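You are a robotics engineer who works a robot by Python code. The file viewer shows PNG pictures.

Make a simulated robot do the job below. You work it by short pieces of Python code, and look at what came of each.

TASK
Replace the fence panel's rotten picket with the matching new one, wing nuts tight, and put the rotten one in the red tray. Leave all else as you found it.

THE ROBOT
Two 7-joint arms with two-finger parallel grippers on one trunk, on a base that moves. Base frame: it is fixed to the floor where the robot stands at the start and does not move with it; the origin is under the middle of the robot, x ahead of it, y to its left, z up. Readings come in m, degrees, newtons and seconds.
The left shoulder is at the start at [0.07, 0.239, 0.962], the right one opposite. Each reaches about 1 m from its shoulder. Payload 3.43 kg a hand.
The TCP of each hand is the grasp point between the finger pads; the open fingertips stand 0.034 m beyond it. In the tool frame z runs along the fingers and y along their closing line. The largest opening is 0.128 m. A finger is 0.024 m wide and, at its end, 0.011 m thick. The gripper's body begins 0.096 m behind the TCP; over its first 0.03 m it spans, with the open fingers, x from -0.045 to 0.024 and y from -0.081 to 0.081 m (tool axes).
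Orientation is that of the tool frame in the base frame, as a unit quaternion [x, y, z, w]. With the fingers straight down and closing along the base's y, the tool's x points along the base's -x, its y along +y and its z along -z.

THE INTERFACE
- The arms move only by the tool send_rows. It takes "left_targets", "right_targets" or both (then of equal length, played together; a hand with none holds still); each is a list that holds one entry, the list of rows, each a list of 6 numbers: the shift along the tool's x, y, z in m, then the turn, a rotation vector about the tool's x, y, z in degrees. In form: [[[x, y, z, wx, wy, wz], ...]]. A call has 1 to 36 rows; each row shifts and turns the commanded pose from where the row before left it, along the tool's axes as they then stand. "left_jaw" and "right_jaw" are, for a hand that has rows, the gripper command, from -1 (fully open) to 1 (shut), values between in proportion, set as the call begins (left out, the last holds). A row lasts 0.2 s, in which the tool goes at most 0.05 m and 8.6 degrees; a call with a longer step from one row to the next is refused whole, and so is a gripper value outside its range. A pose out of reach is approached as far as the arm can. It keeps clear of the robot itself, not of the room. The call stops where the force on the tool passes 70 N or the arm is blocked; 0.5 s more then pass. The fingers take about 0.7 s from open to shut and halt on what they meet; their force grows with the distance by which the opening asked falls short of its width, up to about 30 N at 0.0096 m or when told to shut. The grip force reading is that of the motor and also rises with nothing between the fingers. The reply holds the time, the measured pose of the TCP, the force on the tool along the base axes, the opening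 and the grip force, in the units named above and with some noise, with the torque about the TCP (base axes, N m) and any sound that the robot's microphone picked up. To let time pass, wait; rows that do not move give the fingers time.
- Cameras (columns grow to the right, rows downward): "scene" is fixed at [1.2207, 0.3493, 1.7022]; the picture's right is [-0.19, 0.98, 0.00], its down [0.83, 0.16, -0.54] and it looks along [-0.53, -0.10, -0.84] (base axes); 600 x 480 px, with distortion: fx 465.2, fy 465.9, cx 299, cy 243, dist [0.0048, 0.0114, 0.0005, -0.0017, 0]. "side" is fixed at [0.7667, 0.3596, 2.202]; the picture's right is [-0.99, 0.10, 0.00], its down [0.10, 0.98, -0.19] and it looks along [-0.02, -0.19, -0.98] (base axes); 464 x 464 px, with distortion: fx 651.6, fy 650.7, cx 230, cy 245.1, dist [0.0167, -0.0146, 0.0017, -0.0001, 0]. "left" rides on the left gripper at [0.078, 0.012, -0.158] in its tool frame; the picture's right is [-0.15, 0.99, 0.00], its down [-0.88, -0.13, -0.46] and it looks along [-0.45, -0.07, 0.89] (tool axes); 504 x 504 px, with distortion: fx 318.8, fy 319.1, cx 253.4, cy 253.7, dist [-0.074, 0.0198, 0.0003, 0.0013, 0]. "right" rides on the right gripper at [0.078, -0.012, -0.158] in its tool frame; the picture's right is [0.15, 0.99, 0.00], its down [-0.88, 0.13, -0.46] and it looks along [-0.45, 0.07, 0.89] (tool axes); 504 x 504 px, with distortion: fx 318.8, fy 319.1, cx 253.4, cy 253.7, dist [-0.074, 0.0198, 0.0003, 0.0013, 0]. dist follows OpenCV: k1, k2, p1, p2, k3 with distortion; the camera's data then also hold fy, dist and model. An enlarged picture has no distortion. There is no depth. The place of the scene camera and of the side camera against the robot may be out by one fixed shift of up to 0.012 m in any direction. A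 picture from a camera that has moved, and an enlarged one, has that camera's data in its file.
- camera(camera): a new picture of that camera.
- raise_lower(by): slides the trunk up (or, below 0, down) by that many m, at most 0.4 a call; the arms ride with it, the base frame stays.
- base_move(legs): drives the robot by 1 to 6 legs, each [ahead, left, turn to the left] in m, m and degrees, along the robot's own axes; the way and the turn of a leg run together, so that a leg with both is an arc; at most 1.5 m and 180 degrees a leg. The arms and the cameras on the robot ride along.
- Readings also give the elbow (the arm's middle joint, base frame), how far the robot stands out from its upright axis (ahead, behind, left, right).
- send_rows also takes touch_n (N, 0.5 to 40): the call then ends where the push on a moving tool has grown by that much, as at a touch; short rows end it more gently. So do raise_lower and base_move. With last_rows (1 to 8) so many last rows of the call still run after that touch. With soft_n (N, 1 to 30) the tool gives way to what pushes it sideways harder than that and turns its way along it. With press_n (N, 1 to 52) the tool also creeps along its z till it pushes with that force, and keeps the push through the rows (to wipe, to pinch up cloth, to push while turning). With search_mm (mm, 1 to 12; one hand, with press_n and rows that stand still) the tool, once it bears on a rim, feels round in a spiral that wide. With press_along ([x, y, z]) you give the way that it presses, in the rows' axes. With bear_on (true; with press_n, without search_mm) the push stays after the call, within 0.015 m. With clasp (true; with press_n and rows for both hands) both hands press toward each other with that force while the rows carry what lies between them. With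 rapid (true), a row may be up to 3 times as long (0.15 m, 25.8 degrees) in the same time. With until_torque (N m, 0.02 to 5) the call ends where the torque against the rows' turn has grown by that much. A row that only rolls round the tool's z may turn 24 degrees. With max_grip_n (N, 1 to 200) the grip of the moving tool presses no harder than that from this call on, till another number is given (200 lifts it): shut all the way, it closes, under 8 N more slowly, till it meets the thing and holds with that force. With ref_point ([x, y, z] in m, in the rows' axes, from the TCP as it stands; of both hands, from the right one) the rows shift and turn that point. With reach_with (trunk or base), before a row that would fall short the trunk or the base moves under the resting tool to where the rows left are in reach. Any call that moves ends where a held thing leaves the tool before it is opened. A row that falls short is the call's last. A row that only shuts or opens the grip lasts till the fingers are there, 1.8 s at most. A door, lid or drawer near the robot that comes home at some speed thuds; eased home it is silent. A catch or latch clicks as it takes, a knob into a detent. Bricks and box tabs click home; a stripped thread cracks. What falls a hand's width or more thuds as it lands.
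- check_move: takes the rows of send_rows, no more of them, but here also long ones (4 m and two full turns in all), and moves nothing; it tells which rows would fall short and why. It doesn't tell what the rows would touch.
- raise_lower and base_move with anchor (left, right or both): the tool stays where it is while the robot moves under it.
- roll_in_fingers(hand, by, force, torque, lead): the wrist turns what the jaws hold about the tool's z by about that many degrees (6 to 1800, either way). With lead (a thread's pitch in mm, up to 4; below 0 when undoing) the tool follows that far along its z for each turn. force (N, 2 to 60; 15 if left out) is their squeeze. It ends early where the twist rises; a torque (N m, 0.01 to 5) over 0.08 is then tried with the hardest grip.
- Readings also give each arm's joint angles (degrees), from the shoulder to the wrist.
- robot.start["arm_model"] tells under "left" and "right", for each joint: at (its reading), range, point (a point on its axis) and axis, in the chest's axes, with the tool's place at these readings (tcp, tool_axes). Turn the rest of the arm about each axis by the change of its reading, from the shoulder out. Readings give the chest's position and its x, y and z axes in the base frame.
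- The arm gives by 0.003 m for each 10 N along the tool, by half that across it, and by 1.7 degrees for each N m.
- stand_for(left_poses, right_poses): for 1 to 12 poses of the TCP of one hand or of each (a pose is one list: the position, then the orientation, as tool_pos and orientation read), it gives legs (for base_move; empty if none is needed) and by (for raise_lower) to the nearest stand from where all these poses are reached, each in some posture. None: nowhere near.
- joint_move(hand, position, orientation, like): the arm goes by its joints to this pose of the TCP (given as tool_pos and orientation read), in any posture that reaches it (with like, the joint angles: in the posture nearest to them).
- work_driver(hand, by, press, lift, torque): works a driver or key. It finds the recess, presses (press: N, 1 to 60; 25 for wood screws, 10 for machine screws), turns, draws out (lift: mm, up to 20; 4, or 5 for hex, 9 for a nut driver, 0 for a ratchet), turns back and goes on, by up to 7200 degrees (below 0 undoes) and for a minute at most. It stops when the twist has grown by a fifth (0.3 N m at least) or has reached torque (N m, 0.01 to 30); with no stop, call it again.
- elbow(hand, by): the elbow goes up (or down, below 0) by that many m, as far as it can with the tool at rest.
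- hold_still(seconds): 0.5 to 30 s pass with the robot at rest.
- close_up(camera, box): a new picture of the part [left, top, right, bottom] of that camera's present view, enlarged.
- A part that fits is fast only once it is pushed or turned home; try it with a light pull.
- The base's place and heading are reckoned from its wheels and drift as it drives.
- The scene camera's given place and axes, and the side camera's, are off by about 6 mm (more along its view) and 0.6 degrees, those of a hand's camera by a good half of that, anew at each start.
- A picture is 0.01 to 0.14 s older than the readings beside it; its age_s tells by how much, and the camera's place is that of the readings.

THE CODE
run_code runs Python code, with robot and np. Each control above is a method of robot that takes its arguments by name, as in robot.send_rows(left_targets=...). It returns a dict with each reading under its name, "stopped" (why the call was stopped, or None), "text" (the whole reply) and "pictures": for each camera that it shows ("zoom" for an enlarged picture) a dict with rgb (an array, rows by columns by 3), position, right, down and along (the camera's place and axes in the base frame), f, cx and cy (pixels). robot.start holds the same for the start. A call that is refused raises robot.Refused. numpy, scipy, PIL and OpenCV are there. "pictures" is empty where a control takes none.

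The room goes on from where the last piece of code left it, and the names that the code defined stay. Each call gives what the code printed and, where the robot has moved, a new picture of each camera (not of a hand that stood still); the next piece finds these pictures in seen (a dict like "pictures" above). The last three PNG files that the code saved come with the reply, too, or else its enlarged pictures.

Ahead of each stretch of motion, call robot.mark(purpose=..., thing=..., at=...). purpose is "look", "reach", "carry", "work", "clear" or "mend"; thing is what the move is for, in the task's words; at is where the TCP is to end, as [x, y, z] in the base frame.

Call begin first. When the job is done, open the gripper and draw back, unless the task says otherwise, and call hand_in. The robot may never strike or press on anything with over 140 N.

Request:
begin()

```text
The code runs in /workdir/runs/start0.
clock: 0.0
left_tool_pos: [0.5077, 0.4139, 1.1004]
left_orientation: [0.0, 1.0, 0.0, 0.0]
left_force: [0.3, 0.2, 0.3]
left_moment: [0.03, 0.01, 0.02]
left_grip_width: 0.1279
left_grasp_force: 0.0
left_joint angles: [143.1, 53.3, -109.1, 87.8, 120.6, -115.3, 36.1]
left_elbow: [0.2474, 0.563, 1.1782]
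right_tool_pos: [0.4405, -0.0292, 1.1097]
right_orientation: [0.0, 1.0, -0.001, -0.001]
right_force: [0.6, 0.0, -0.4]
right_moment: [0.0, -0.03, -0.01]
right_grip_width: 0.1281
right_grasp_force: 0.1
right_joint angles: [120.5, 16.0, -67.0, 94.7, -54.8, 115.1, -87.1]
right_elbow: [0.4234, -0.3262, 1.1899]
trunk travel left (down, up): [-0.442, 0.498]
robot x, y, heading: [-0.0032, -0.0016, -0.1]
stands out: [0.566, 0.299, 0.647, 0.403]
chest position: [0.004, 0.0025, 0.9613]
chest axes: [[1.0, 0.0, -0.0036], [0.0, 1.0, -0.0014], [0.0036, 0.0014, 1.0]]
at 0 s; pictures: scene, right, left, side
```

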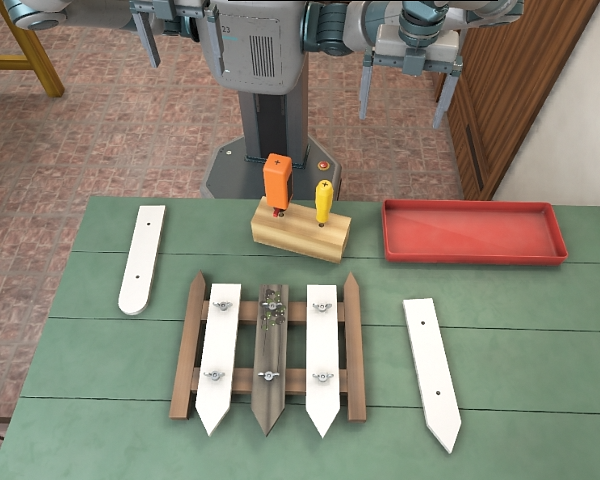

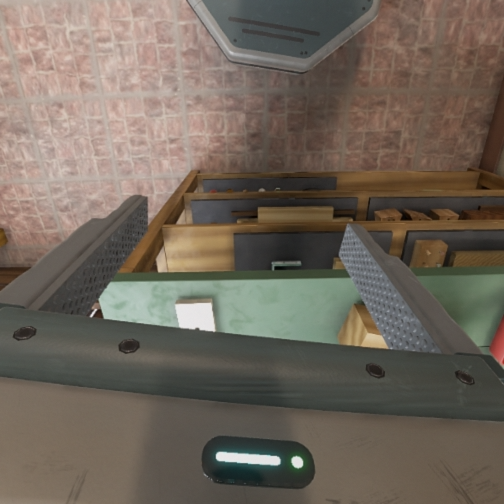

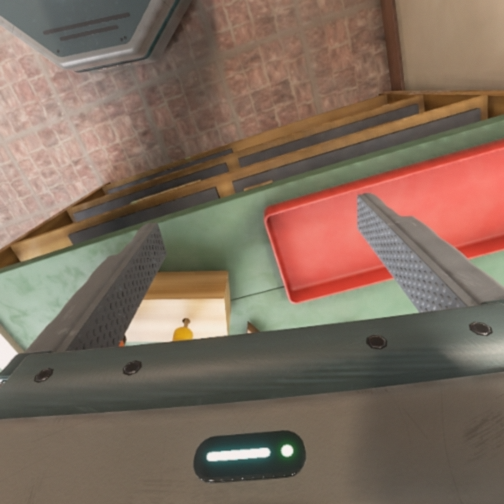

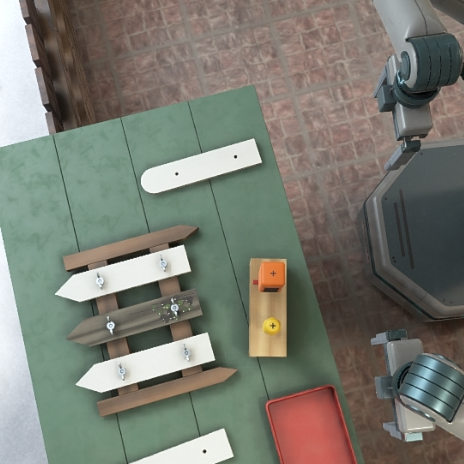

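```python
from PIL import Image
import cv2
print(robot.start.keys())
for k,v in robot.start['pictures'].items():
    print(k, {a:(b if a!='rgb' else b.shape) for a,b in v.items()})
z1=robot.close_up(camera='scene', box=[160,255,385,445])
print(z1['text'])
z2=robot.close_up(camera='side', box=[45,215,250,420])
print(z2['text'])
z3=robot.close_up(camera='scene', box=[235,140,365,270])
print({a:(b if a!='rgb' else b.shape) for a,b in z1['pictures']['zoom'].items()})
```

```text
dict_keys(['stopped', 'text', 'clock', 'left_tool_pos', 'left_orientation', 'left_force', 'left_moment', 'left_grip_width', 'left_grasp_force', 'left_joint angles', 'left_elbow', 'right_tool_pos', 'right_orientation', 'right_force', 'right_moment', 'right_grip_width', 'right_grasp_force', 'right_joint angles', 'right_elbow', 'trunk travel left (down, up)', 'robot x, y, heading', 'stands out', 'chest position', 'chest axes', 'pictures', 'arm_model'])
scene {'position': array([1.2207, 0.3493, 1.7022]), 'right': array([-0.1872,  0.9823,  0.    ]), 'down': array([ 0.8267,  0.1575, -0.5401]), 'along': array([-0.5306, -0.1011, -0.8416]), 'f': 465.2, 'cx': 299.0, 'cy': 243.0, 'fy': 465.9, 'dist': array([ 0.0048,  0.0114,  0.0005, -0.0017,  0.    ]), 'model': 'radial', 'age_s': 0.107, 'rgb': (480, 600, 3)}
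right {'position': array([ 0.3625, -0.0405,  1.2672]), 'right': array([-1.463e-01,  9.893e-01, -1.000e-04]), 'down': array([0.8812, 0.1303, 0.4545]), 'along': array([ 0.4496,  0.0664, -0.8908]), 'f': 318.8, 'cx': 253.4, 'cy': 253.7, 'fy': 319.1, 'dist': array([-0.074 ,  0.0198,  0.0003,  0.0013,  0.    ]), 'model': 'radial', 'age_s': 0.081, 'rgb': (504, 504, 3)}
left {'position': array([0.429 , 0.4242, 1.2596]), 'right': array([ 0.1473,  0.9891, -0.0015]), 'down': array([ 0.8806, -0.1304,  0.4556]), 'along': array([ 0.4504, -0.0683, -0.8902]), 'f': 318.8, 'cx': 253.4, 'cy': 253.7, 'fy': 319.1, 'dist': array([-0.074 ,  0.0198,  0.0003,  0.0013,  0.    ]), 'model': 'radial', 'age_s': 0.093, 'rgb': (504, 504, 3)}
side {'position': array([0.7667, 0.3596, 2.202 ]), 'right': array([-0.9947,  0.103 ,  0.    ]), 'down': array([ 0.1011,  0.976 , -0.1927]), 'along': array([-0.0198, -0.1916, -0.9813]), 'f': 651.6, 'cx': 230.0, 'cy': 245.1, 'fy': 650.7, 'dist': array([ 0.0167, -0.0146,  0.0017, -0.0001,  0.    ]), 'model': 'radial', 'age_s': 0.092, 'rgb': (464, 464, 3)}
2.53 times; it has an f, cx and cy of its own
2.26 times; it has an f, cx and cy of its own
{'position': array([1.2207, 0.3493, 1.7022]), 'right': array([-0.1872,  0.9823,  0.    ]), 'down': array([ 0.8267,  0.1575, -0.5401]), 'along': array([-0.5306, -0.1011, -0.8416]), 'f': 1175.6, 'cx': 366.5, 'cy': -30.3, 'age_s': 0.107, 'rgb': (479, 600, 3)}
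at 0 s; pictures: 002_zoom.png, 003_zoom.png, 004_zoom.png
```

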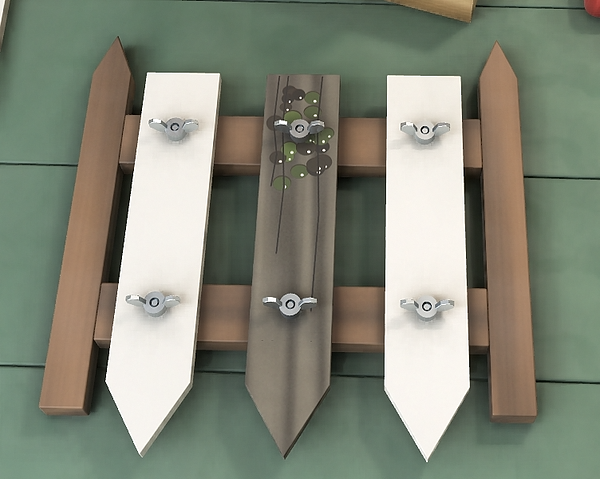

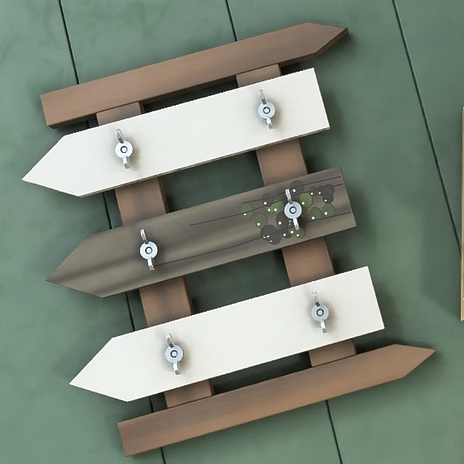

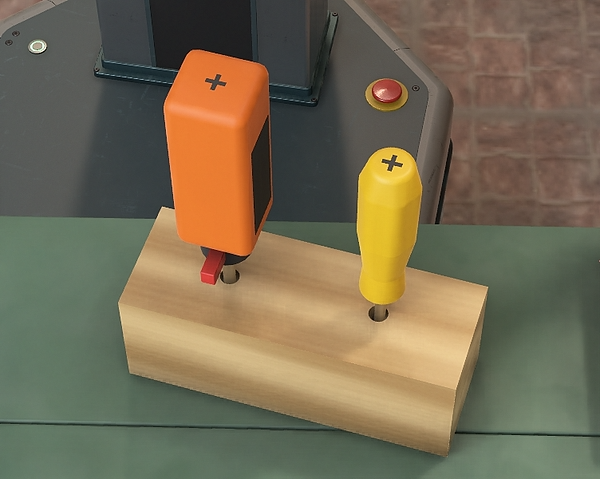

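```python
def ray(c,u,v):
    if 'dist' in c:
        K=np.array([[c['f'],0,c['cx']],[0,c['fy'],c['cy']],[0,0,1.]])
        p=cv2.undistortPoints(np.array([[[u,v]]],float),K,np.array(c['dist'],float))[0,0]
    else:
        p=[(u-c['cx'])/c['f'],(v-c['cy'])/c['f']]
    d=p[0]*np.array(c['right'])+p[1]*np.array(c['down'])+np.array(c['along'])
    return np.array(c['position']),d/np.linalg.norm(d)
def onz(c,u,v,z):
    o,d=ray(c,u,v); return o+d*(z-o[2])/d[2]
def tri(*obs):
    A=np.zeros((3,3));b=np.zeros(3);rs=[ray(*o) for o in obs]
    for o,d in rs:
        M=np.eye(3)-np.outer(d,d);A+=M;b+=M@o
    p=np.linalg.solve(A,b)
    return p,[round(float(np.linalg.norm(np.cross(p-o,d))),4) for o,d in rs]
def proj(c,p):
    q=np.array(p,float)-np.array(c['position'])
    x,y,z=q@c['right'],q@c['down'],q@c['along']
    if 'dist' in c:
        K=np.array([[c['f'],0,c['cx']],[0,c['fy'],c['cy']],[0,0,1.]])
        return cv2.projectPoints(np.array([[x,y,z]]),np.zeros(3),np.zeros(3),K,np.array(c['dist'],float))[0][0,0]
    return np.array([c['cx']+c['f']*x/z,c['cy']+c['f']*y/z])
def zoom(cam,box):
    return robot.close_up(camera=cam,box=[int(round(b)) for b in box])['pictures']['zoom']
def save(name,*imgs):
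    ims=[i['rgb'] if isinstance(i,dict) else i for i in imgs]
    h=max(i.shape[0] for i in ims)
    ims=[np.pad(i,((0,h-i.shape[0]),(0,0),(0,0))) for i in ims]
    Image.fromarray(np.hstack(ims).astype(np.uint8)).save(name)
np.set_printoptions(precision=4,suppress=True)
S=robot.start['pictures']['scene'];D=robot.start['pictures']['side']
Z1=z1['pictures']['zoom'];Z2=z2['pictures']['zoom']
for n,a,b in [('nutA',(299,128),(293,210)),('nutB',(290,303),(148,250)),('tip',(285,457),(47,279)),('c1',(268,74),(341,167)),('c2',(339,75),(356,226)),
   ('w1A',(175,127),(266,110)),('w1B',(154,302),(124,149)),('w2A',(424,131),(319,312)),('w2B',(427,306),(174,353)),('w1tip',(141,455),(21,180)),('w2tip',(427,459),(69,383))]:
    print(n,*tri((Z1,*a),(Z2,*b)))
sA=zoom('scene',[252,286,292,326]);sB=zoom('scene',[248,355,288,395])
dA=zoom('side',[154,288,194,328]);dB=zoom('side',[90,305,130,345])
save('a.png',sA,sB);save('b.png',dA,dB)
print(sA['rgb'].shape,dA['rgb'].shape)
```

```text
nutA [0.8631 0.2254 0.9015] [0.0045, 0.0045]
nutB [0.9925 0.2476 0.9023] [0.0048, 0.0048]
tip [1.0865 0.2634 0.8834] [0.006, 0.006]
c1 [0.8178 0.1902 0.8902] [0.0044, 0.0044]
c2 [0.8095 0.2445 0.8928] [0.0047, 0.0047]
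w1A [0.879  0.1337 0.8996] [0.0047, 0.0047]
w1B [1.0081 0.1551 0.8969] [0.0045, 0.0045]
w2A [0.8486 0.3168 0.9031] [0.0051, 0.0051]
w2B [0.9766 0.3392 0.9025] [0.0056, 0.0056]
w1tip [1.1037 0.1722 0.8858] [0.0049, 0.0049]
w2tip [1.0712 0.3551 0.8911] [0.0056, 0.0056]
(479, 600, 3) (464, 464, 3)
at 0 s; pictures: a.png, b.png
```

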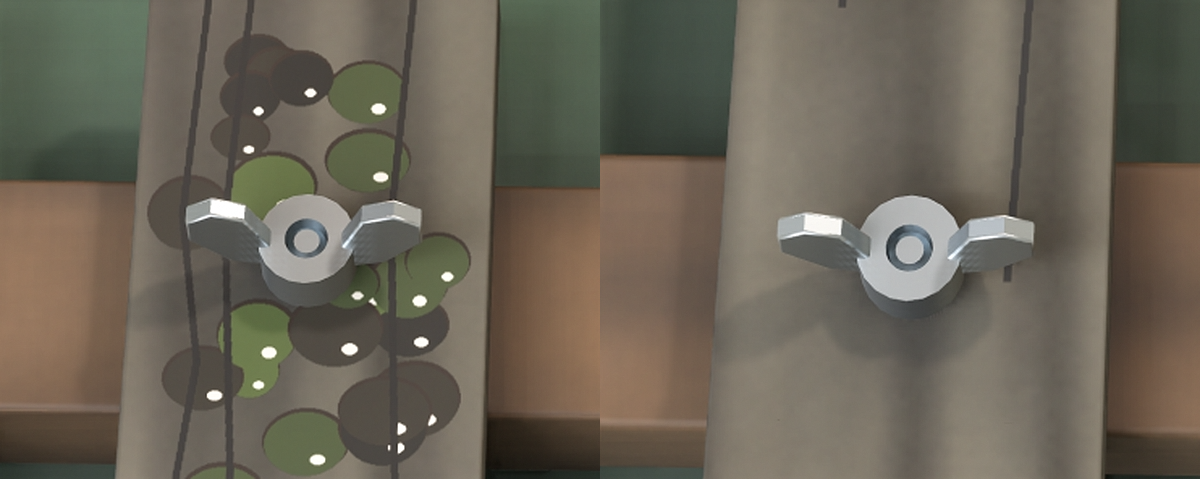

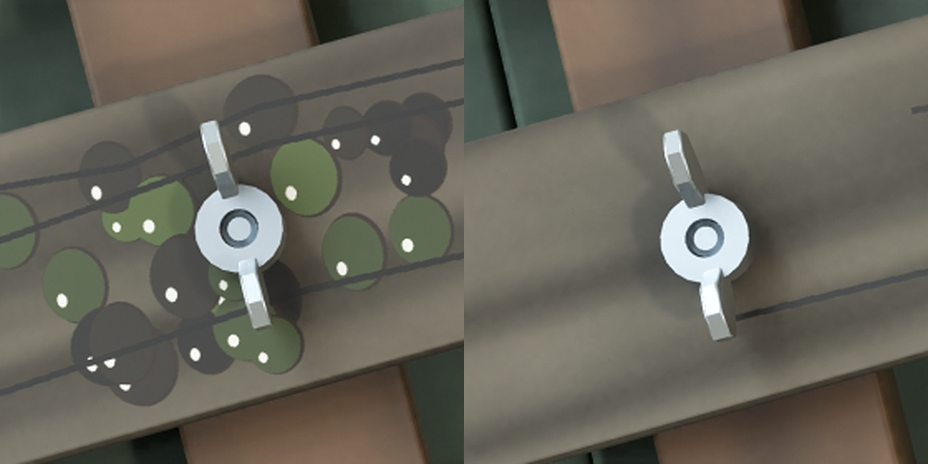

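```python
sN=zoom('scene',[330,290,540,460]);dN=zoom('side',[120,350,240,464])
sR=zoom('scene',[70,195,220,320]);dR=zoom('side',[130,100,270,240])
sT=zoom('scene',[370,160,580,320]);dT=zoom('side',[250,350,364,464])
save('a.png',sN,dN);save('b.png',sR,dR);save('c.png',sT,dT)
for n,uv in [('doorfloor1',(462,200)),('doorfloor2',(437,100)),('wall',(492,200)),('base front L',(340,170)),('base front',(205,190))]:
    print(n,onz(S,*uv,0))
L0=robot.start['pictures']['left'];R0=robot.start['pictures']['right']
print(onz(L0,392,92,0),onz(L0,382,2,0))
print(tri((S,90,196),(D,254,85),(R0,106,283)))
```

```text
doorfloor1 [-0.2256  0.8415  0.    ]
doorfloor2 [-0.8953  0.7076  0.    ]
wall [-0.2515  0.9777  0.    ]
base front L [-0.301   0.2613 -0.    ]
base front [-0.0596 -0.3428  0.    ]
[ 0.4918  0.9178 -0.    ] [0.2129 0.879  0.    ]
(array([ 0.6531, -0.2417,  0.8617]), [0.0036, 0.0121, 0.0147])
at 0 s; pictures: a.png, b.png, c.png
```

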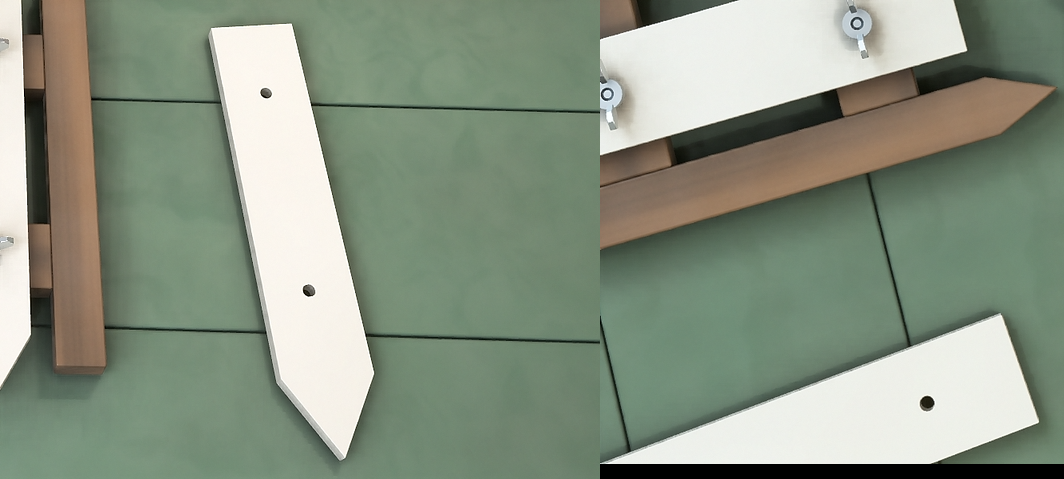

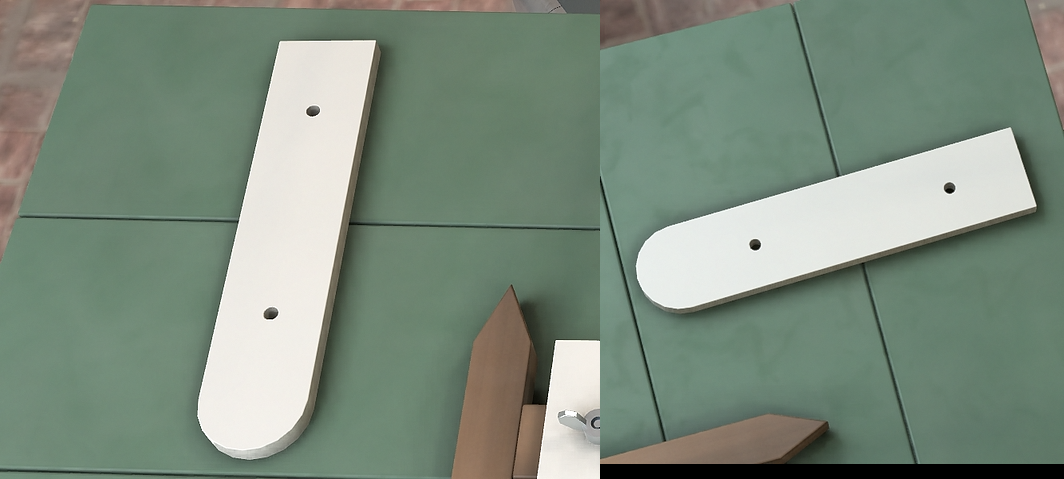

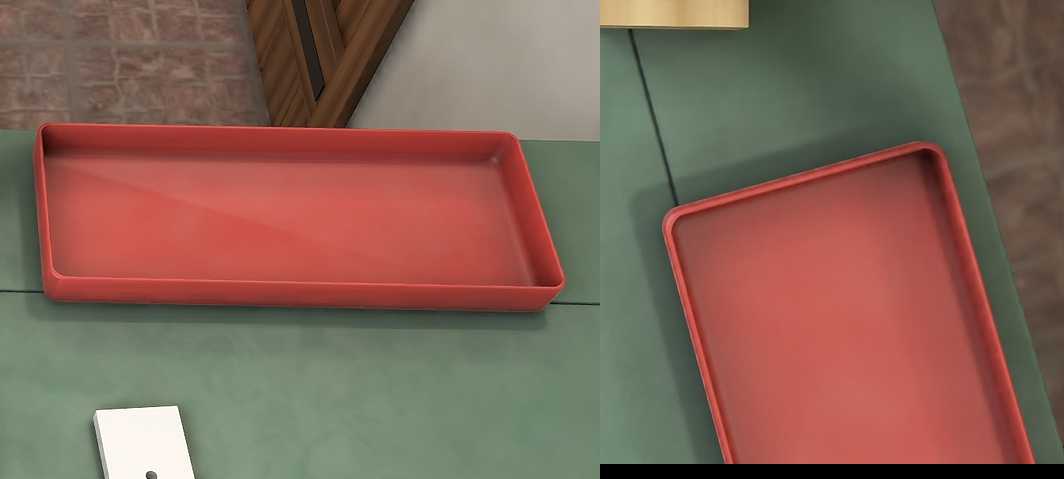

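```python
rA=zoom('right',[90,240,230,380]);rB=zoom('right',[310,260,410,360])
lA=zoom('left',[130,230,290,390]);lB=zoom('left',[240,180,380,320])
dW=zoom('side',[215,250,330,365]);sW=z3['pictures']['zoom']
save('a.png',rA,rB);save('b.png',lA,lB);save('c.png',sW,dW)
```

```text
at 0 s; pictures: a.png, b.png, c.png
```

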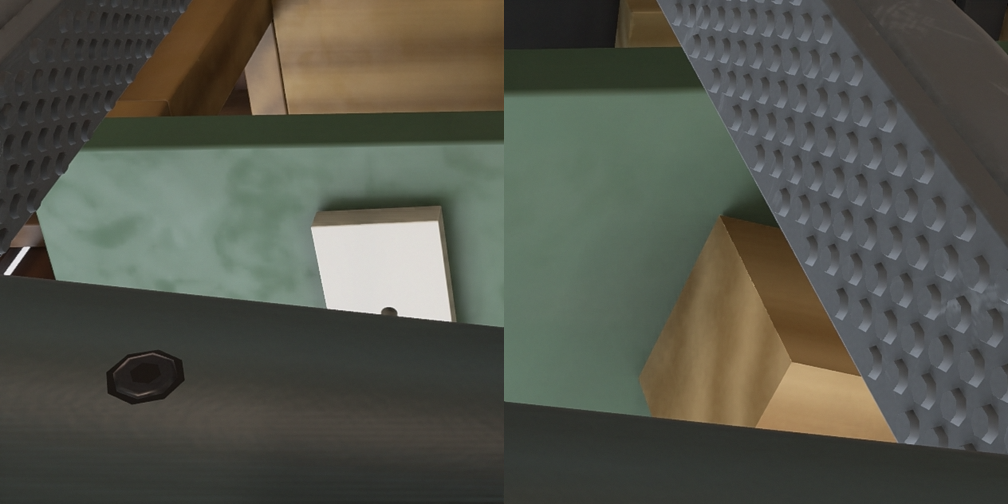

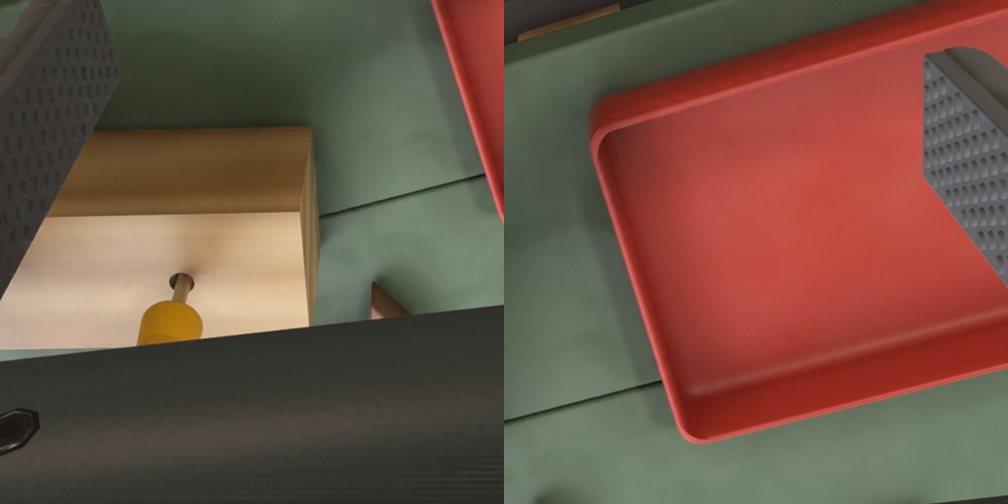

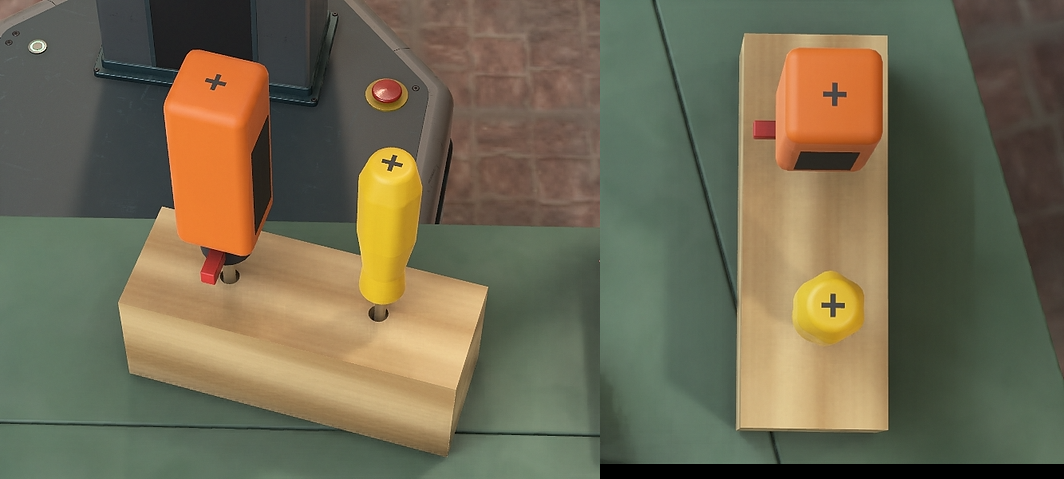

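```python
sFL=zoom('scene',[345,40,465,140]);sFR=zoom('scene',[125,0,235,85])
dFL=zoom('side',[354,325,464,450]);dFR=zoom('side',[360,70,464,180])
save('a.png',sFL,sFR);save('b.png',dFL,dFR)
from scipy.spatial.transform import Rotation as Rot
for h,c in (('left',sFL),('right',sFR),('left',dFL),('right',dFR),('left',L0),('right',R0)):
    p=np.array(robot.start[h+'_tool_pos']);R=Rot.from_quat(robot.start[h+'_orientation'])
    for s in(-1,1):
        print(h,s,[proj(c,p+R.apply([x,s*0.064,0.034])).round(1) for x in(-.006,0,.006)])
print(robot.start['arm_model'])
```

```text
left -1 [array([116.7, 381.3]), array([118.3, 371.3]), array([119.9, 361.3])]
left 1 [array([434.2, 423. ]), array([434.7, 412.6]), array([435.2, 402.3])]
right -1 [array([197.4, 362.5]), array([202.7, 352.8]), array([208. , 343.1])]
right 1 [array([517.4, 403.1]), array([521.8, 393.1]), array([526.1, 383.2])]
left -1 [array([109.6, 100.9]), array([122.4,  99.5]), array([135.3,  98.2])]
left 1 [array([150.8, 385.8]), array([163.9, 384.3]), array([177.1, 382.9])]
right -1 [array([ 89.1, 148.9]), array([102.7, 147.5]), array([116.3, 146.2])]
right 1 [array([132.8, 428.9]), array([146.7, 427.5]), array([160.6, 426.1])]
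left -1 [array([164.1, 248.2]), array([161.7, 240.2]), array([159.2, 232.1])]
left 1 [array([354.4, 222.4]), array([354.4, 213.7]), array([354.3, 204.9])]
right -1 [array([153.9, 223. ]), array([154. , 214.3]), array([154.1, 205.4])]
right 1 [array([345.8, 248.7]), array([348.3, 240.7]), array([350.8, 232.5])]
{'left': {'at': [143.14, 53.32, -109.1, 87.75, 120.59, -115.27, 36.06], 'range': [[-66.0, 170.0], [-23.0, 147.0], [-147.0, 147.0], [2.0, 144.0], [-164.0, 164.0], [-115.0, 115.0], [-172.0, 172.0]], 'point': [[0.0666, 0.162, 0.0008], [0.0666, 0.2381, 0.0009], [0.1124, 0.3411, 0.0627], [0.2427, 0.563, 0.2202], [0.3319, 0.5324, 0.2817], [0.4986, 0.4103, 0.3802], [0.4989, 0.4104, 0.3252]], 'axis': [[0.0, -1.0, -0.0014], [-0.8023, -0.0008, 0.597], [-0.3566, -0.8013, -0.4804], [0.6015, 0.1965, -0.7744], [-0.7283, 0.5332, -0.4304], [-0.5887, -0.8083, -0.0052], [-0.0061, -0.0019, 1.0]], 'slides': [False, False, False, False, False, False, False], 'tcp': [0.5, 0.4108, 0.1442], 'tool_axes': [[-1.0, 0.0001, -0.0061], [0.0, 1.0, 0.0019], [0.0061, 0.0019, -1.0]]}, 'right': {'at': [120.52, 16.03, -67.0, 94.69, -54.75, 115.08, -87.06], 'range': [[-66.0, 170.0], [-23.0, 147.0], [-147.0, 147.0], [2.0, 144.0], [-164.0, 164.0], [-115.0, 115.0], [-172.0, 172.0]], 'point': [[0.0666, -0.1646, 0.0004], [0.0666, -0.2408, 0.0003], [0.1728, -0.2763, 0.0633], [0.4211, -0.3305, 0.2257], [0.4428, -0.2398, 0.2887], [0.4317, -0.0329, 0.386], [0.432, -0.0328, 0.331]], 'axis': [[0.0, -1.0, -0.0014], [0.5109, 0.0012, -0.8596], [0.8262, -0.2768, 0.4907], [-0.563, -0.3765, 0.7357], [-0.0488, 0.9038, 0.4252], [-0.9987, -0.051, -0.006], [0.0059, 0.0017, -1.0]], 'slides': [False, False, False, False, False, False, False], 'tcp': [0.4331, -0.0325, 0.15], 'tool_axes': [[-1.0, 0.0002, -0.0059], [0.0002, 1.0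, 0.0017], [0.0059, 0.0017, -1.0]]}}
at 0 s; pictures: a.png, b.png
```

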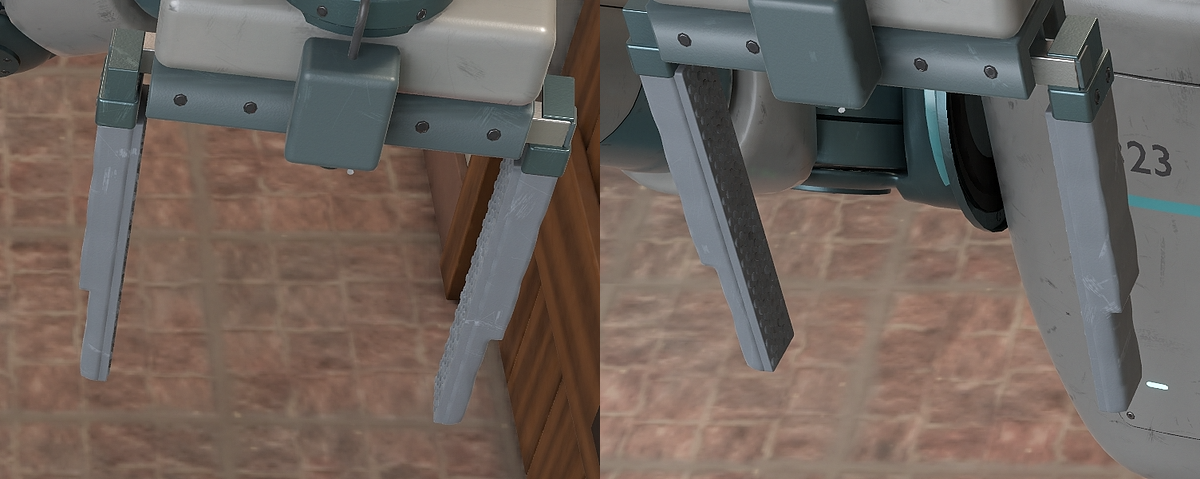

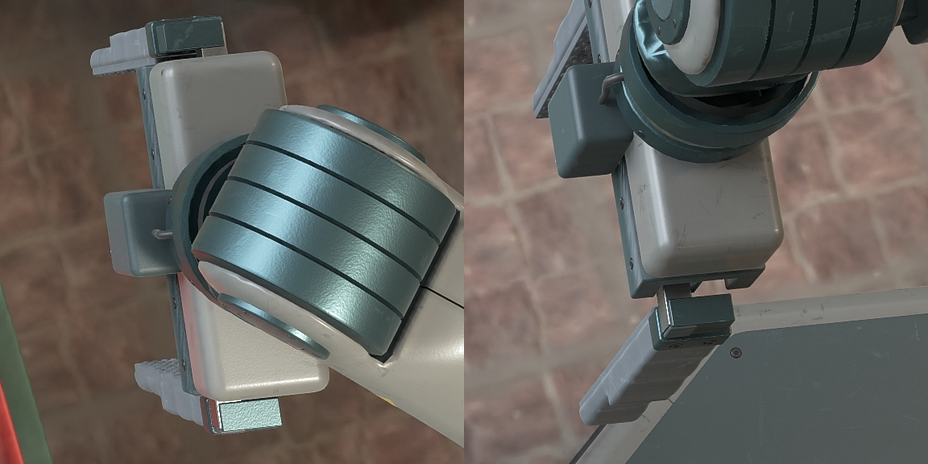

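```python
from scipy.optimize import least_squares
CAMS=['scene','side','left','right']
COR={k:np.zeros(6) for k in CAMS}
def fix(c,name,cor=None):
    k=(COR[name] if cor is None else cor)
    M=np.array([c['right'],c['down'],c['along']]).T
    U,_,Vt=np.linalg.svd(M);M=U@Vt
    M2=M@Rot.from_rotvec(k[3:]).as_matrix()
    d=dict(c);d['position']=np.array(c['position'])+M@k[:3];d['right'],d['down'],d['along']=M2.T
    return d
OBS={ # name: [(cam,pic,u,v)]
'nutA':[('scene',sA,306,240),('side',dA,239,228.5)],
'nutB':[('scene',sB,309,248),('side',dB,242,237.5)],
'tip':[('scene',Z1,285,457),('side',Z2,47,279)],
'c1':[('scene',Z1,268,74),('side',Z2,341,167)],
'c2':[('scene',Z1,339,75),('side',Z2,356,226)],
'w1A':[('scene',Z1,175,127),('side',Z2,266,110)],
'w1B':[('scene',Z1,154,302),('side',Z2,124,149)],
'w2A':[('scene',Z1,424,131),('side',Z2,319,312)],
'w2B':[('scene',Z1,427,306),('side',Z2,174,353)],
'w1tip':[('scene',Z1,141,455),('side',Z2,21,180)],
'w2tip':[('scene',Z1,427,459),('side',Z2,69,383)],
'w1c1':[('scene',Z1,147,72),('side',Z2,314,68)],
'w1c2':[('scene',Z1,220,73),('side',Z2,329,126)],
'w2c1':[('scene',Z1,387,75),('side',Z2,367,266)],
'w2c2':[('scene',Z1,461,76),('side',Z2,384,327)],
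'postL':[('scene',Z1,497,40),('side',dN,455,87),('left',lA,373,282)],
'postR':[('scene',Z1,118,36),('side',Z2,348,28)],
'Nh1':[('scene',sN,266,93),('side',dN,327,403)],
'Nc1':[('scene',sN,211,28),('side',dN,401,314)],
'Nc2':[('scene',sN,291,24),('side',dN,439,422)],
'Rh1':[('scene',sR,313,111),('side',dR,350,188)],
'Rh2':[('scene',sR,271,313),('side',dR,155,244.5)],
'Rc1':[('scene',sR,279.5,41),('side',dR,411,127.5),('right',rA,311.5,226)],
'Rc2':[('scene',sR,375,40.5),('side',dR,436,207),('right',rA,443,220)],
'B1':[('scene',sW,163,207),('side',dW,144,33),('right',rB,288,362)],
'B2':[('scene',sW,488,287),('side',dW,288,430),('left',lA,300,212)],
'B3':[('scene',sW,456,389),('side',dW,139,428)],
'B4':[('scene',sW,119,301),('side',dW,144,33)],
'Bh':[('scene',sW,378.5,314),('left',lA,181,282)],
'or':[('scene',sW,215,82),('side',dW,235,94)],
'ye':[('scene',sW,392,163),('side',dW,233,305)],
}
OBS['B1'][1]=('side',dW,288,35)
def tp(h,s,x,st=robot.start):
    return np.array(st[h+'_tool_pos'])+Rot.from_quat(st[h+'_orientation']).apply([x,s*st[h+'_grip_width']/2,0.034])
KN=[('scene',sFL,107,381,tp('left',-1,-.012)),('scene',sFL,433,421,tp('left',1,-.012)),
('scene',sFR,175,372,tp('right',-1,-.012)),('scene',sFR,194,335,tp('right',-1,.012)),('scene',sFR,499,409,tp('right',1,-.012)),
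('side',dFL,92,74,tp('left',-1,-.012)),('side',dFL,135,364,tp('left',1,-.012)),
('side',dFR,71,118,tp('right',-1,-.012)),('side',dFR,115,403,tp('right',1,-.012))]
lF1=zoom('left',[130,210,190,270]);lF2=zoom('left',[330,180,390,240]);rF1=zoom('right',[120,180,180,240]);rF2=zoom('right',[320,210,380,270])
save('a.png',lF1,lF2);save('b.png',rF1,rF2)
for h,s,c in (('left',-1,lF1),('left',1,lF2),('right',-1,rF1),('right',1,rF2)):
    print(h,s,[proj(c,tp(h,s,x)).round(1) for x in(-.012,.012)])
```

```text
left -1 [array([308.6, 384.4]), array([226.6, 118.6])]
left 1 [array([202. , 424.6]), array([200.8, 137.5])]
right -1 [array([286.8, 429.6]), array([288.1, 141.4])]
right 1 [array([195.1, 389.9]), array([279.2, 121.1])]
at 0 s; pictures: a.png, b.png
```

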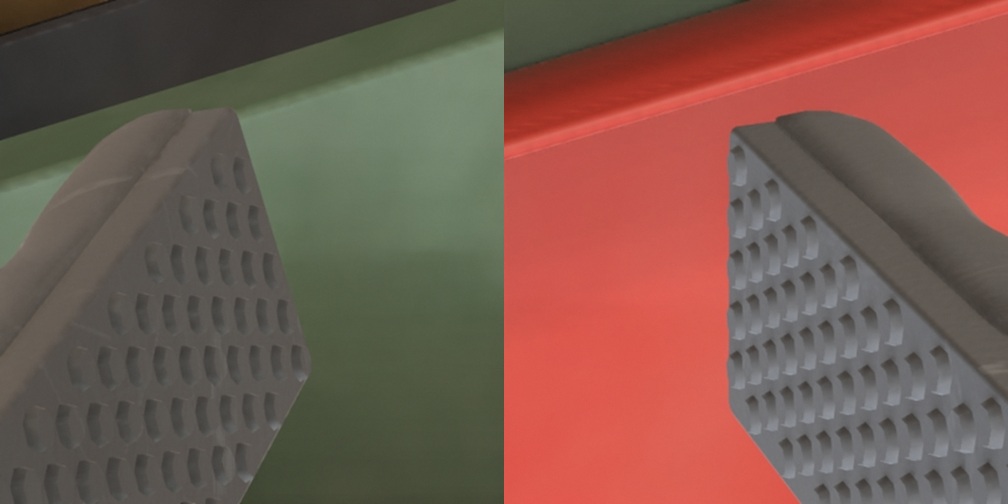

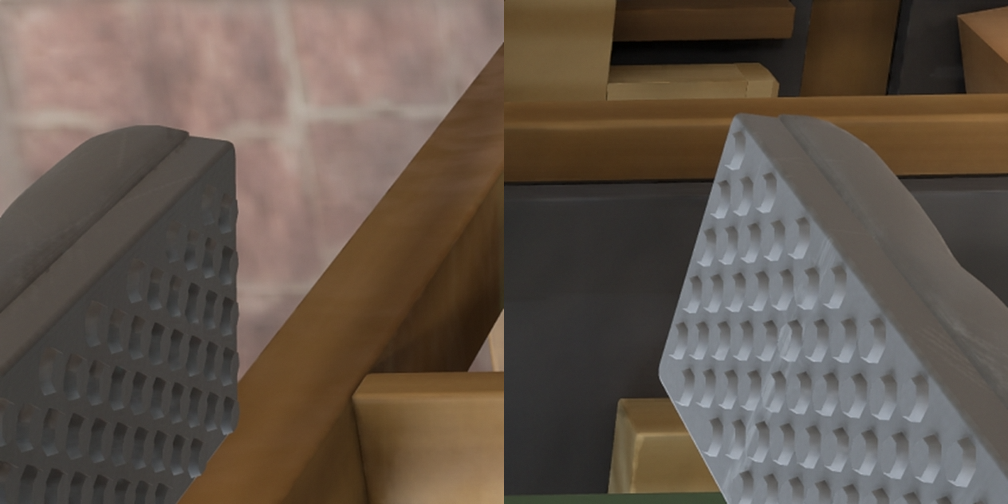

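```python
KNH=[('left',lF1,311,372,tp('left',-1,-.012)),('left',lF1,236,107,tp('left',-1,.012)),
('left',lF2,226,412,tp('left',1,-.012)),('left',lF2,227,127,tp('left',1,.012)),
('right',rF1,239,428,tp('right',-1,-.012)),('right',rF1,235,142,tp('right',-1,.012)),
('right',rF2,154,379,tp('right',1,-.012)),('right',rF2,232,112,tp('right',1,.012))]
def bundle(verbose=True):
    names=list(OBS)
    P0=np.array([tri(*[(fix(c,n),u,v) for n,c,u,v in OBS[k]])[0] for k in names])
    def res(x,ret=False):
        cor={k:x[6*i:6*i+6] for i,k in enumerate(CAMS)};P=x[24:].reshape(-1,3);r=[];rep={}
        for k,p in zip(names,P):
            for n,c,u,v in OBS[k]:
                cc=fix(c,n,cor[n]);dist=(p-cc['position'])@cc['along']
                e=(proj(cc,p)-[u,v])*dist/c['f'];r+=list(e/0.0007);rep.setdefault(k,[]).append((n,(e*1000).round(1).tolist()))
        for grp,sg in((KN,0.0015),(KNH,0.0004)):
            for n,c,u,v,p in grp:
                cc=fix(c,n,cor[n]);dist=(p-cc['position'])@cc['along']
                e=(proj(cc,p)-[u,v])*dist/c['f'];r+=list(e/sg);rep.setdefault('KN',[]).append((n,(e*1000).round(1).tolist()))
        for k in CAMS:
            s=(0.009,0.01) if k in('scene','side') else (0.003,0.005)
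            r+=list(cor[k][:3]/s[0])+list(cor[k][3:]/s[1])
        PP=dict(zip(names,P))
        for g in LEVEL:
            zs=np.array([PP[k][2] for k in g]);r+=list((zs-zs.mean())/0.0005)
        if ret:return cor,PP,rep
        return np.array(r)
    x0=np.r_[np.concatenate([COR[k] for k in CAMS]),P0.ravel()]
    o=least_squares(res,x0,loss='soft_l1',x_scale=0.003)
    cor,PP,rep=res(o.x,True);COR.update(cor)
    for k in CAMS:print(k,(cor[k][:3]*1000).round(1),np.degrees(cor[k][3:]).round(2))
    if verbose:
        for k in names:print(k,PP[k],rep[k])
        print(rep['KN'])
    return PP
LEVEL=[['nutA','nutB','w1A','w1B','w2A','w2B'],['tip','c1','c2','w1tip','w2tip','w1c1','w1c2','w2c1','w2c2'],['Nh1','Nc1','Nc2','Rh1','Rh2','Rc1','Rc2'],['B1','B2','B3','B4','Bh'],['postL','postR']]
PP=bundle()
```

```text
scene [ 3.3  6.9 10.3] [ 0.42 -0.05  0.32]
side [0.6 1.9 3.7] [-0.46  0.1   0.1 ]
left [-1.1 -1.6  1.9] [-0.67 -0.02 -0.05]
right [3.1 0.5 0.3] [0.04 0.13 0.35]
nutA [0.8618 0.2331 0.9019] [('scene', [0.2, -0.1]), ('side', [-0.2, -0.1])]
nutB [0.99   0.2547 0.9019] [('scene', [0.3, -0.0]), ('side', [-0.1, -0.2])]
tip [1.0828 0.2706 0.8925] [('scene', [-0.5, -1.1]), ('side', [-0.6, 0.9])]
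c1 [0.8168 0.1982 0.8926] [('scene', [0.4, -0.3]), ('side', [-0.4, -0.3])]
c2 [0.8083 0.2518 0.8927] [('scene', [0.3, 0.1]), ('side', [-0.0, -0.3])]
w1A [0.8774 0.1422 0.902 ] [('scene', [-0.2, 0.1]), ('side', [0.2, 0.1])]
w1B [1.0054 0.1636 0.9019] [('scene', [0.1, 0.0]), ('side', [0.0, -0.1])]
w2A [0.8471 0.3233 0.9019] [('scene', [0.2, -0.0]), ('side', [-0.1, -0.2])]
w2B [0.9746 0.3452 0.9019] [('scene', [-0.1, 0.0]), ('side', [0.1, 0.1])]
w1tip [1.0996 0.1805 0.8927] [('scene', [-0.2, 0.2]), ('side', [0.3, 0.1])]
w2tip [1.0685 0.3607 0.8927] [('scene', [0.2, 0.0]), ('side', [-0.0, -0.2])]
w1c1 [0.8322 0.1065 0.8927] [('scene', [0.3, -0.0]), ('side', [-0.1, -0.3])]
w1c2 [0.8233 0.1612 0.8927] [('scene', [-0.4, 0.2]), ('side', [0.3, 0.3])]
w2c1 [0.8019 0.2878 0.8927] [('scene', [0.1, 0.3]), ('side', [0.2, -0.2])]
w2c2 [0.7924 0.3426 0.8927] [('scene', [-0.7, 0.1]), ('side', [0.2, 0.6])]
postL [0.7447 0.3668 0.8731] [('scene', [-0.1, 0.2]), ('side', [4.9, 0.2]), ('left', [-0.1, 1.6])]
postR [0.7978 0.069  0.8734] [('scene', [0.1, 1.9]), ('side', [0.7, -0.3])]
Nh1 [0.8306 0.5151 0.8714] [('scene', [0.1, -0.1]), ('side', [-0.1, -0.0])]
Nc1 [0.789  0.4759 0.8714] [('scene', [-0.0, -0.1]), ('side', [-0.1, 0.1])]
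Nc2 [0.7756 0.5301 0.8714] [('scene', [0.2, -0.3]), ('side', [-0.3, -0.1])]
Rh1 [ 0.7063 -0.076   0.8714] [('scene', [0.0, -0.2]), ('side', [-0.2, 0.0])]
Rh2 [ 0.834  -0.0514  0.8715] [('scene', [-0.1, 0.1]), ('side', [0.1, 0.1])]
Rc1 [ 0.6629 -0.1126  0.8715] [('scene', [-0.0, -0.0]), ('side', [-0.4, -0.2]), ('right', [0.3, -0.4])]
Rc2 [ 0.6526 -0.0575  0.8715] [('scene', [0.8, 0.1]), ('side', [0.0, 0.1]), ('right', [-1.1, 0.1])]
B1 [0.6321 0.163  0.9298] [('scene', [-0.7, -0.6]), ('side', [-0.2, 0.2]), ('right', [0.4, 0.2])]
B2 [0.6554 0.3518 0.9302] [('scene', [0.1, -0.1]), ('side', [-0.6, 0.0]), ('left', [-0.1, -0.4])]
B3 [0.725  0.3433 0.9301] [('scene', [0.1, 0.3]), ('side', [0.2, -0.1])]
B4 [0.7015 0.1547 0.9301] [('scene', [-0.3, 0.2]), ('side', [0.3, 0.2])]
Bh [0.6842 0.2953 0.9301] [('scene', [-0.2, -0.0]), ('left', [0.2, -0.1])]
or [0.6738 0.2097 1.0845] [('scene', [0.2, 0.0]), ('side', [-0.0, -0.2])]
ye [0.683  0.2973 1.0546] [('scene', [0.0, 0.0]), ('side', [-0.0, -0.0])]
[('scene', [0.6, 0.8]), ('scene', [-1.1, 0.8]), ('scene', [-0.4, -0.9]), ('scene', [0.6, -1.6]), ('scene', [-0.5, -0.2]), ('side', [0.4, 1.9]), ('side', [-0.5, -0.6]), ('side', [0.1, 0.7]), ('side', [-0.1, -0.7]), ('left', [0.5, 0.1]), ('left', [-0.2, -0.1]), ('left', [-0.1, 0.1]), ('left', [-0.1, -0.2]), ('right', [0.0, 0.1]), ('right', [0.1, -0.1]), ('right', [-0.2, 0.1]), ('right', [0.0, -0.1])]
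at 0 s; pictures: none, as the robot has not moved
```

```python
F=lambda c:fix(c,'scene');G=lambda c:fix(c,'side')
# table
print('block bottom',tri((fix(lA,'left'),312,127),) if 0 else '')
def zline(c,u,v,xy):
    o,d=ray(c,u,v);t=((np.array(xy[:2])-o[:2])@d[:2])/(d[:2]@d[:2]);return o+t*d
print(zline(fix(lA,'left'),312,127,PP['B2']),zline(F(sW),447,457,PP['B3']),zline(F(sW),130,373,PP['B4']),zline(fix(rB,'right'),218,215,PP['B1']))
print('picket bottom',zline(fix(rA,'right'),441,206,PP['Rc2']),zline(fix(rA,'right'),318,211,PP['Rc1']))
print('table corner',tri((F(sR),91,5),(G(D),254,85)))
for uv in [(0,129),(599,140)]:print('edge',onz(F(sT),*uv,0.86))
# nut B
print('wing tops B',tri((F(sB),210,220),(G(dB),210,147)),tri((F(sB),403,224),(G(dB),250,322)))
print('wing tops A',tri((F(sA),215,207),(G(dA),211,138)),tri((F(sA),394,209),(G(dA),258,309)))
print('wing ends B',onz(G(dB),207,131,0.912),onz(G(dB),254,339,0.912))
print('wing ends A',onz(G(dA),208,122,0.912),onz(G(dA),262,328,0.912))
print('hub centre B',tri((F(sB),309,247),(G(dB),241,238)),'dia',np.linalg.norm(onz(G(dB),197,238,0.903)-onz(G(dB),285,238,0.903)))
print('hub top front',onz(F(sB),309,301,0.903),'hub bottom front',onz(F(sB),309,320,0.8927))
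print('hole dia',np.linalg.norm(onz(F(sB),286,248,0.903)-onz(F(sB),332,248,0.903)))
for n,uv in [('Nh1',(266,93)),('Nh2',(309,290.5)),('Ntip',(345,458)),('sh1',(279,381)),('sh2',(374,372))]:
    print(n,onz(F(sN),*uv,0.8714))
print('tray',tri((F(sT),41,127),(G(dT),338,147)),tri((F(sT),53,276),(G(dT),69,213)))
for uv in [(38,123),(516,132),(569,288),(49,279)]:print(onz(F(sT),*uv,0.895))
h1=zoom('scene',[413,313,433,333]);h2=zoom('scene',[428,383,448,403]);h3=zoom('side',[194,442,214,462])
save('a.png',h1,h2,h3)
save('b.png',zoom('scene',[198,358,232,392]),zoom('scene',[205,290,240,322]))
```

```text
block bottom 
[0.6554 0.3519 0.8637] [0.725  0.3434 0.8603] [0.7014 0.155  0.859 ] [0.632  0.163  0.8601]
picket bottom [ 0.6526 -0.0584  0.8612] [ 0.663  -0.1123  0.8609]
table corner (array([ 0.6482, -0.2405,  0.8579]), [0.0005, 0.0005])
edge [0.5497 0.388  0.86  ]
edge [0.476  0.8509 0.86  ]
wing tops B (array([0.9922, 0.2407, 0.9134]), [0.0006, 0.0006]) (array([0.9877, 0.2691, 0.9134]), [0.001, 0.001])
wing tops A (array([0.8641, 0.2191, 0.913 ]), [0.0006, 0.0006]) (array([0.859 , 0.2474, 0.9121]), [0.0008, 0.0008])
wing ends B [0.9928 0.2372 0.912 ] [0.9874 0.273  0.912 ]
wing ends A [0.8646 0.2156 0.912 ] [0.8586 0.2514 0.912 ]
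hub centre B (array([0.9901, 0.2547, 0.9023]), [0.0003, 0.0003]) dia 0.014984616991481708
hub top front [0.9978 0.2562 0.903 ] hub bottom front [0.9975 0.2555 0.8927]
hole dia 0.006528254003508852
Nh1 [0.8307 0.5151 0.8714]
Nh2 [0.9573 0.5462 0.8714]
Ntip [1.0496 0.5686 0.8714]
sh1 [1.014  0.5299 0.8714]
sh2 [0.9986 0.5851 0.8714]
tray (array([0.5675, 0.4173, 0.8914]), [0.0002, 0.0002]) (array([0.6999, 0.4356, 0.8917]), [0.0011, 0.0011])
[0.567  0.4143 0.895 ]
[0.5107 0.7695 0.895 ]
[0.6469 0.7911 0.895 ]
[0.7051 0.4338 0.895 ]
at 0 s; pictures: a.png, b.png
```

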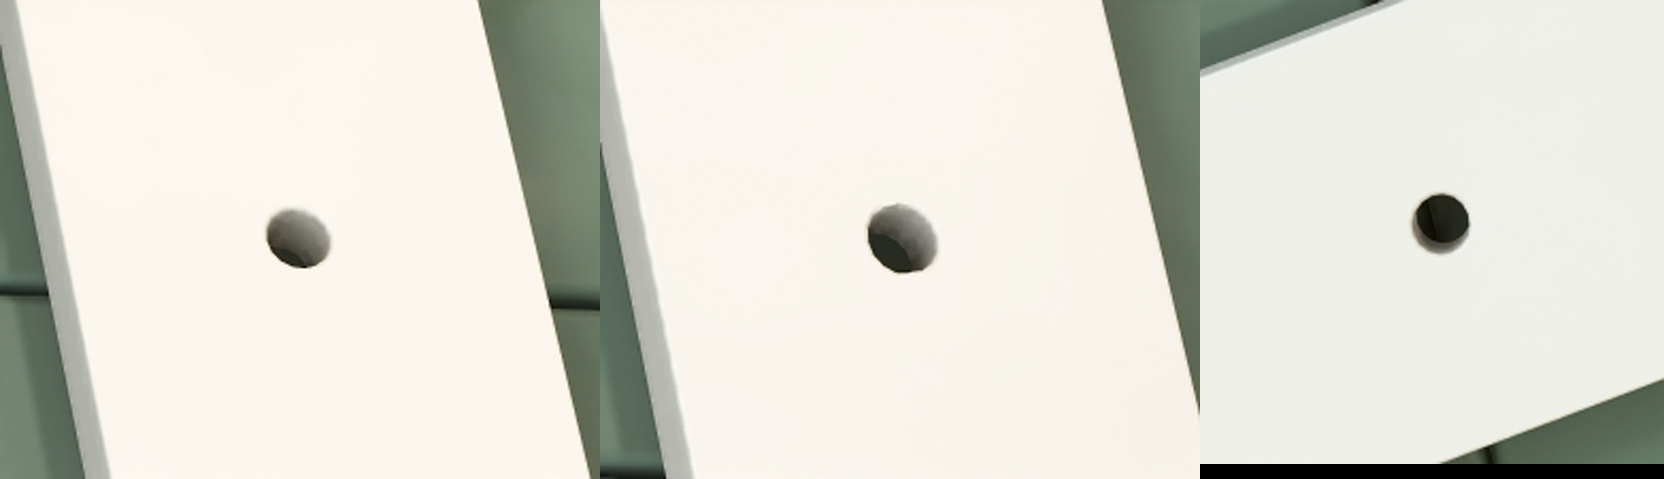

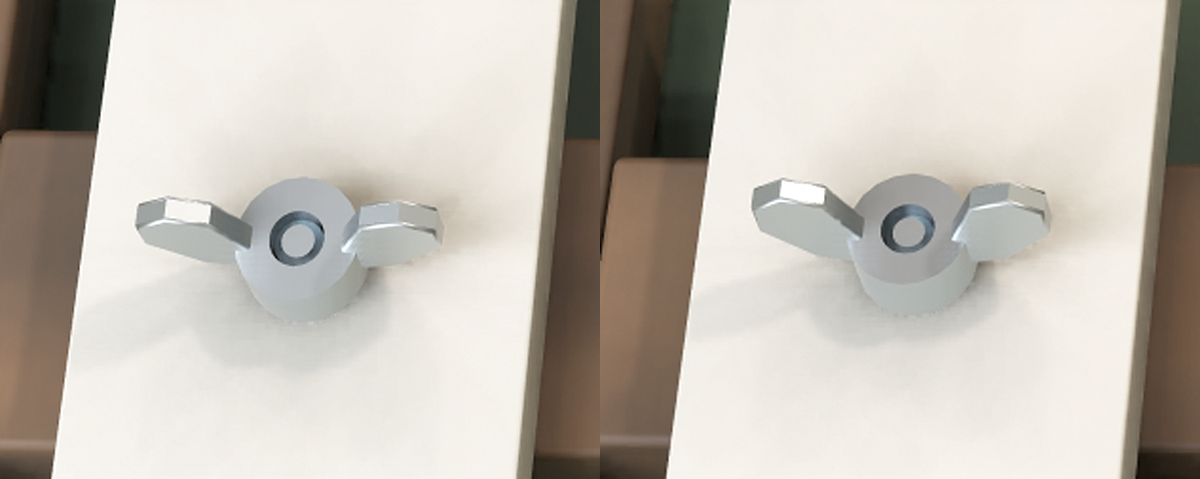

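```python
th=np.arctan2(*(PP['nutB']-PP['nutA'])[[1,0]]);print(np.degrees(th))
U=np.array([np.cos(th),np.sin(th),0]);V=np.array([-np.sin(th),np.cos(th),0])
uv=lambda p:np.array([p@U,p@V,p[2]])
Lf=fix(L0,'left');Rf=fix(R0,'right')
print('base front',tri((G(D),362,212),(Rf,230,63),(Lf,64,69)),tri((G(D),369,270),(Rf,304,73),(Lf,153,60)))
print('base side',tri((G(D),428,320),(Rf,374,22)),tri((G(D),408,150),(Rf,188,5)))
for p in [(193,171),(300,171),(470,170)]:print('cab floor R',uv(onz(Rf,*p,0)))
for p in [(106,185),(388,93)]:print('cab floor L',uv(onz(Lf,*p,0)))
for p in [(392,92),(382,2),(402,88)]:print('wall',uv(onz(Lf,*p,0)))
for k in ['nutA','nutB','Nh1','or','ye','postR','Rh2']:print(k,uv(PP[k]))
def qd(yaw): return (Rot.from_euler('z',yaw,degrees=True)*Rot.from_quat([0,1,0,0]))
def pose(p,yaw): return list(map(float,p))+list(map(float,qd(yaw).as_quat()))
r=robot.stand_for(left_poses=[pose([0.93,0.245,0.92],9.6),pose([0.9,0.532,0.9],13.8),pose([0.607,0.602,0.92],99)],right_poses=[pose([0.99,0.255,0.93],9.6),pose([0.862,0.233,0.93],9.6),pose([0.99,0.255,0.98],9.6)])
print(r)
save('a.png',zoom('right',[130,140,430,300]),zoom('left',[60,60,420,260]))
save('b.png',zoom('scene',[180,0,420,210]))
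```

```text
9.57331704233338
base front (array([ 0.2944, -0.0953,  0.2354]), [0.0303, 0.0156, 0.0156]) (array([0.2861, 0.1132, 0.1193]), [0.0125, 0.0109, 0.0121])
base side (array([0.1274, 0.2833, 0.1698]), [0.0111, 0.0111]) (array([ 0.1967, -0.1993,  0.4148]), [0.0057, 0.0057])
cab floor R [ 0.6226 -0.3377  0.    ]
cab floor R [0.6342 0.0865 0.    ]
cab floor R [0.6387 0.7824 0.    ]
cab floor L [ 0.635 -0.336  0.   ]
cab floor L [0.6489 0.8014 0.    ]
wall [0.6498 0.8159 0.    ]
wall [0.3692 0.8226 0.    ]
wall [0.647  0.8527 0.    ]
nutA [0.8886 0.0865 0.9019]
nutB [1.0186 0.0865 0.9019]
Nh1 [0.9047 0.3698 0.8714]
or [0.6993 0.0947 1.0845]
ye [0.7229 0.1796 1.0546]
postR [ 0.7982 -0.0647  0.8734]
Rh2 [ 0.8138 -0.1894  0.8715]
{'stopped': None, 'text': 'legs: [[0.225, 0.3, 0.0]]\nby: 0.2', 'legs': [[0.225, 0.3, 0.0]], 'by': 0.2, 'pictures': {}}
at 0 s; pictures: scene, side, a.png, b.png
```

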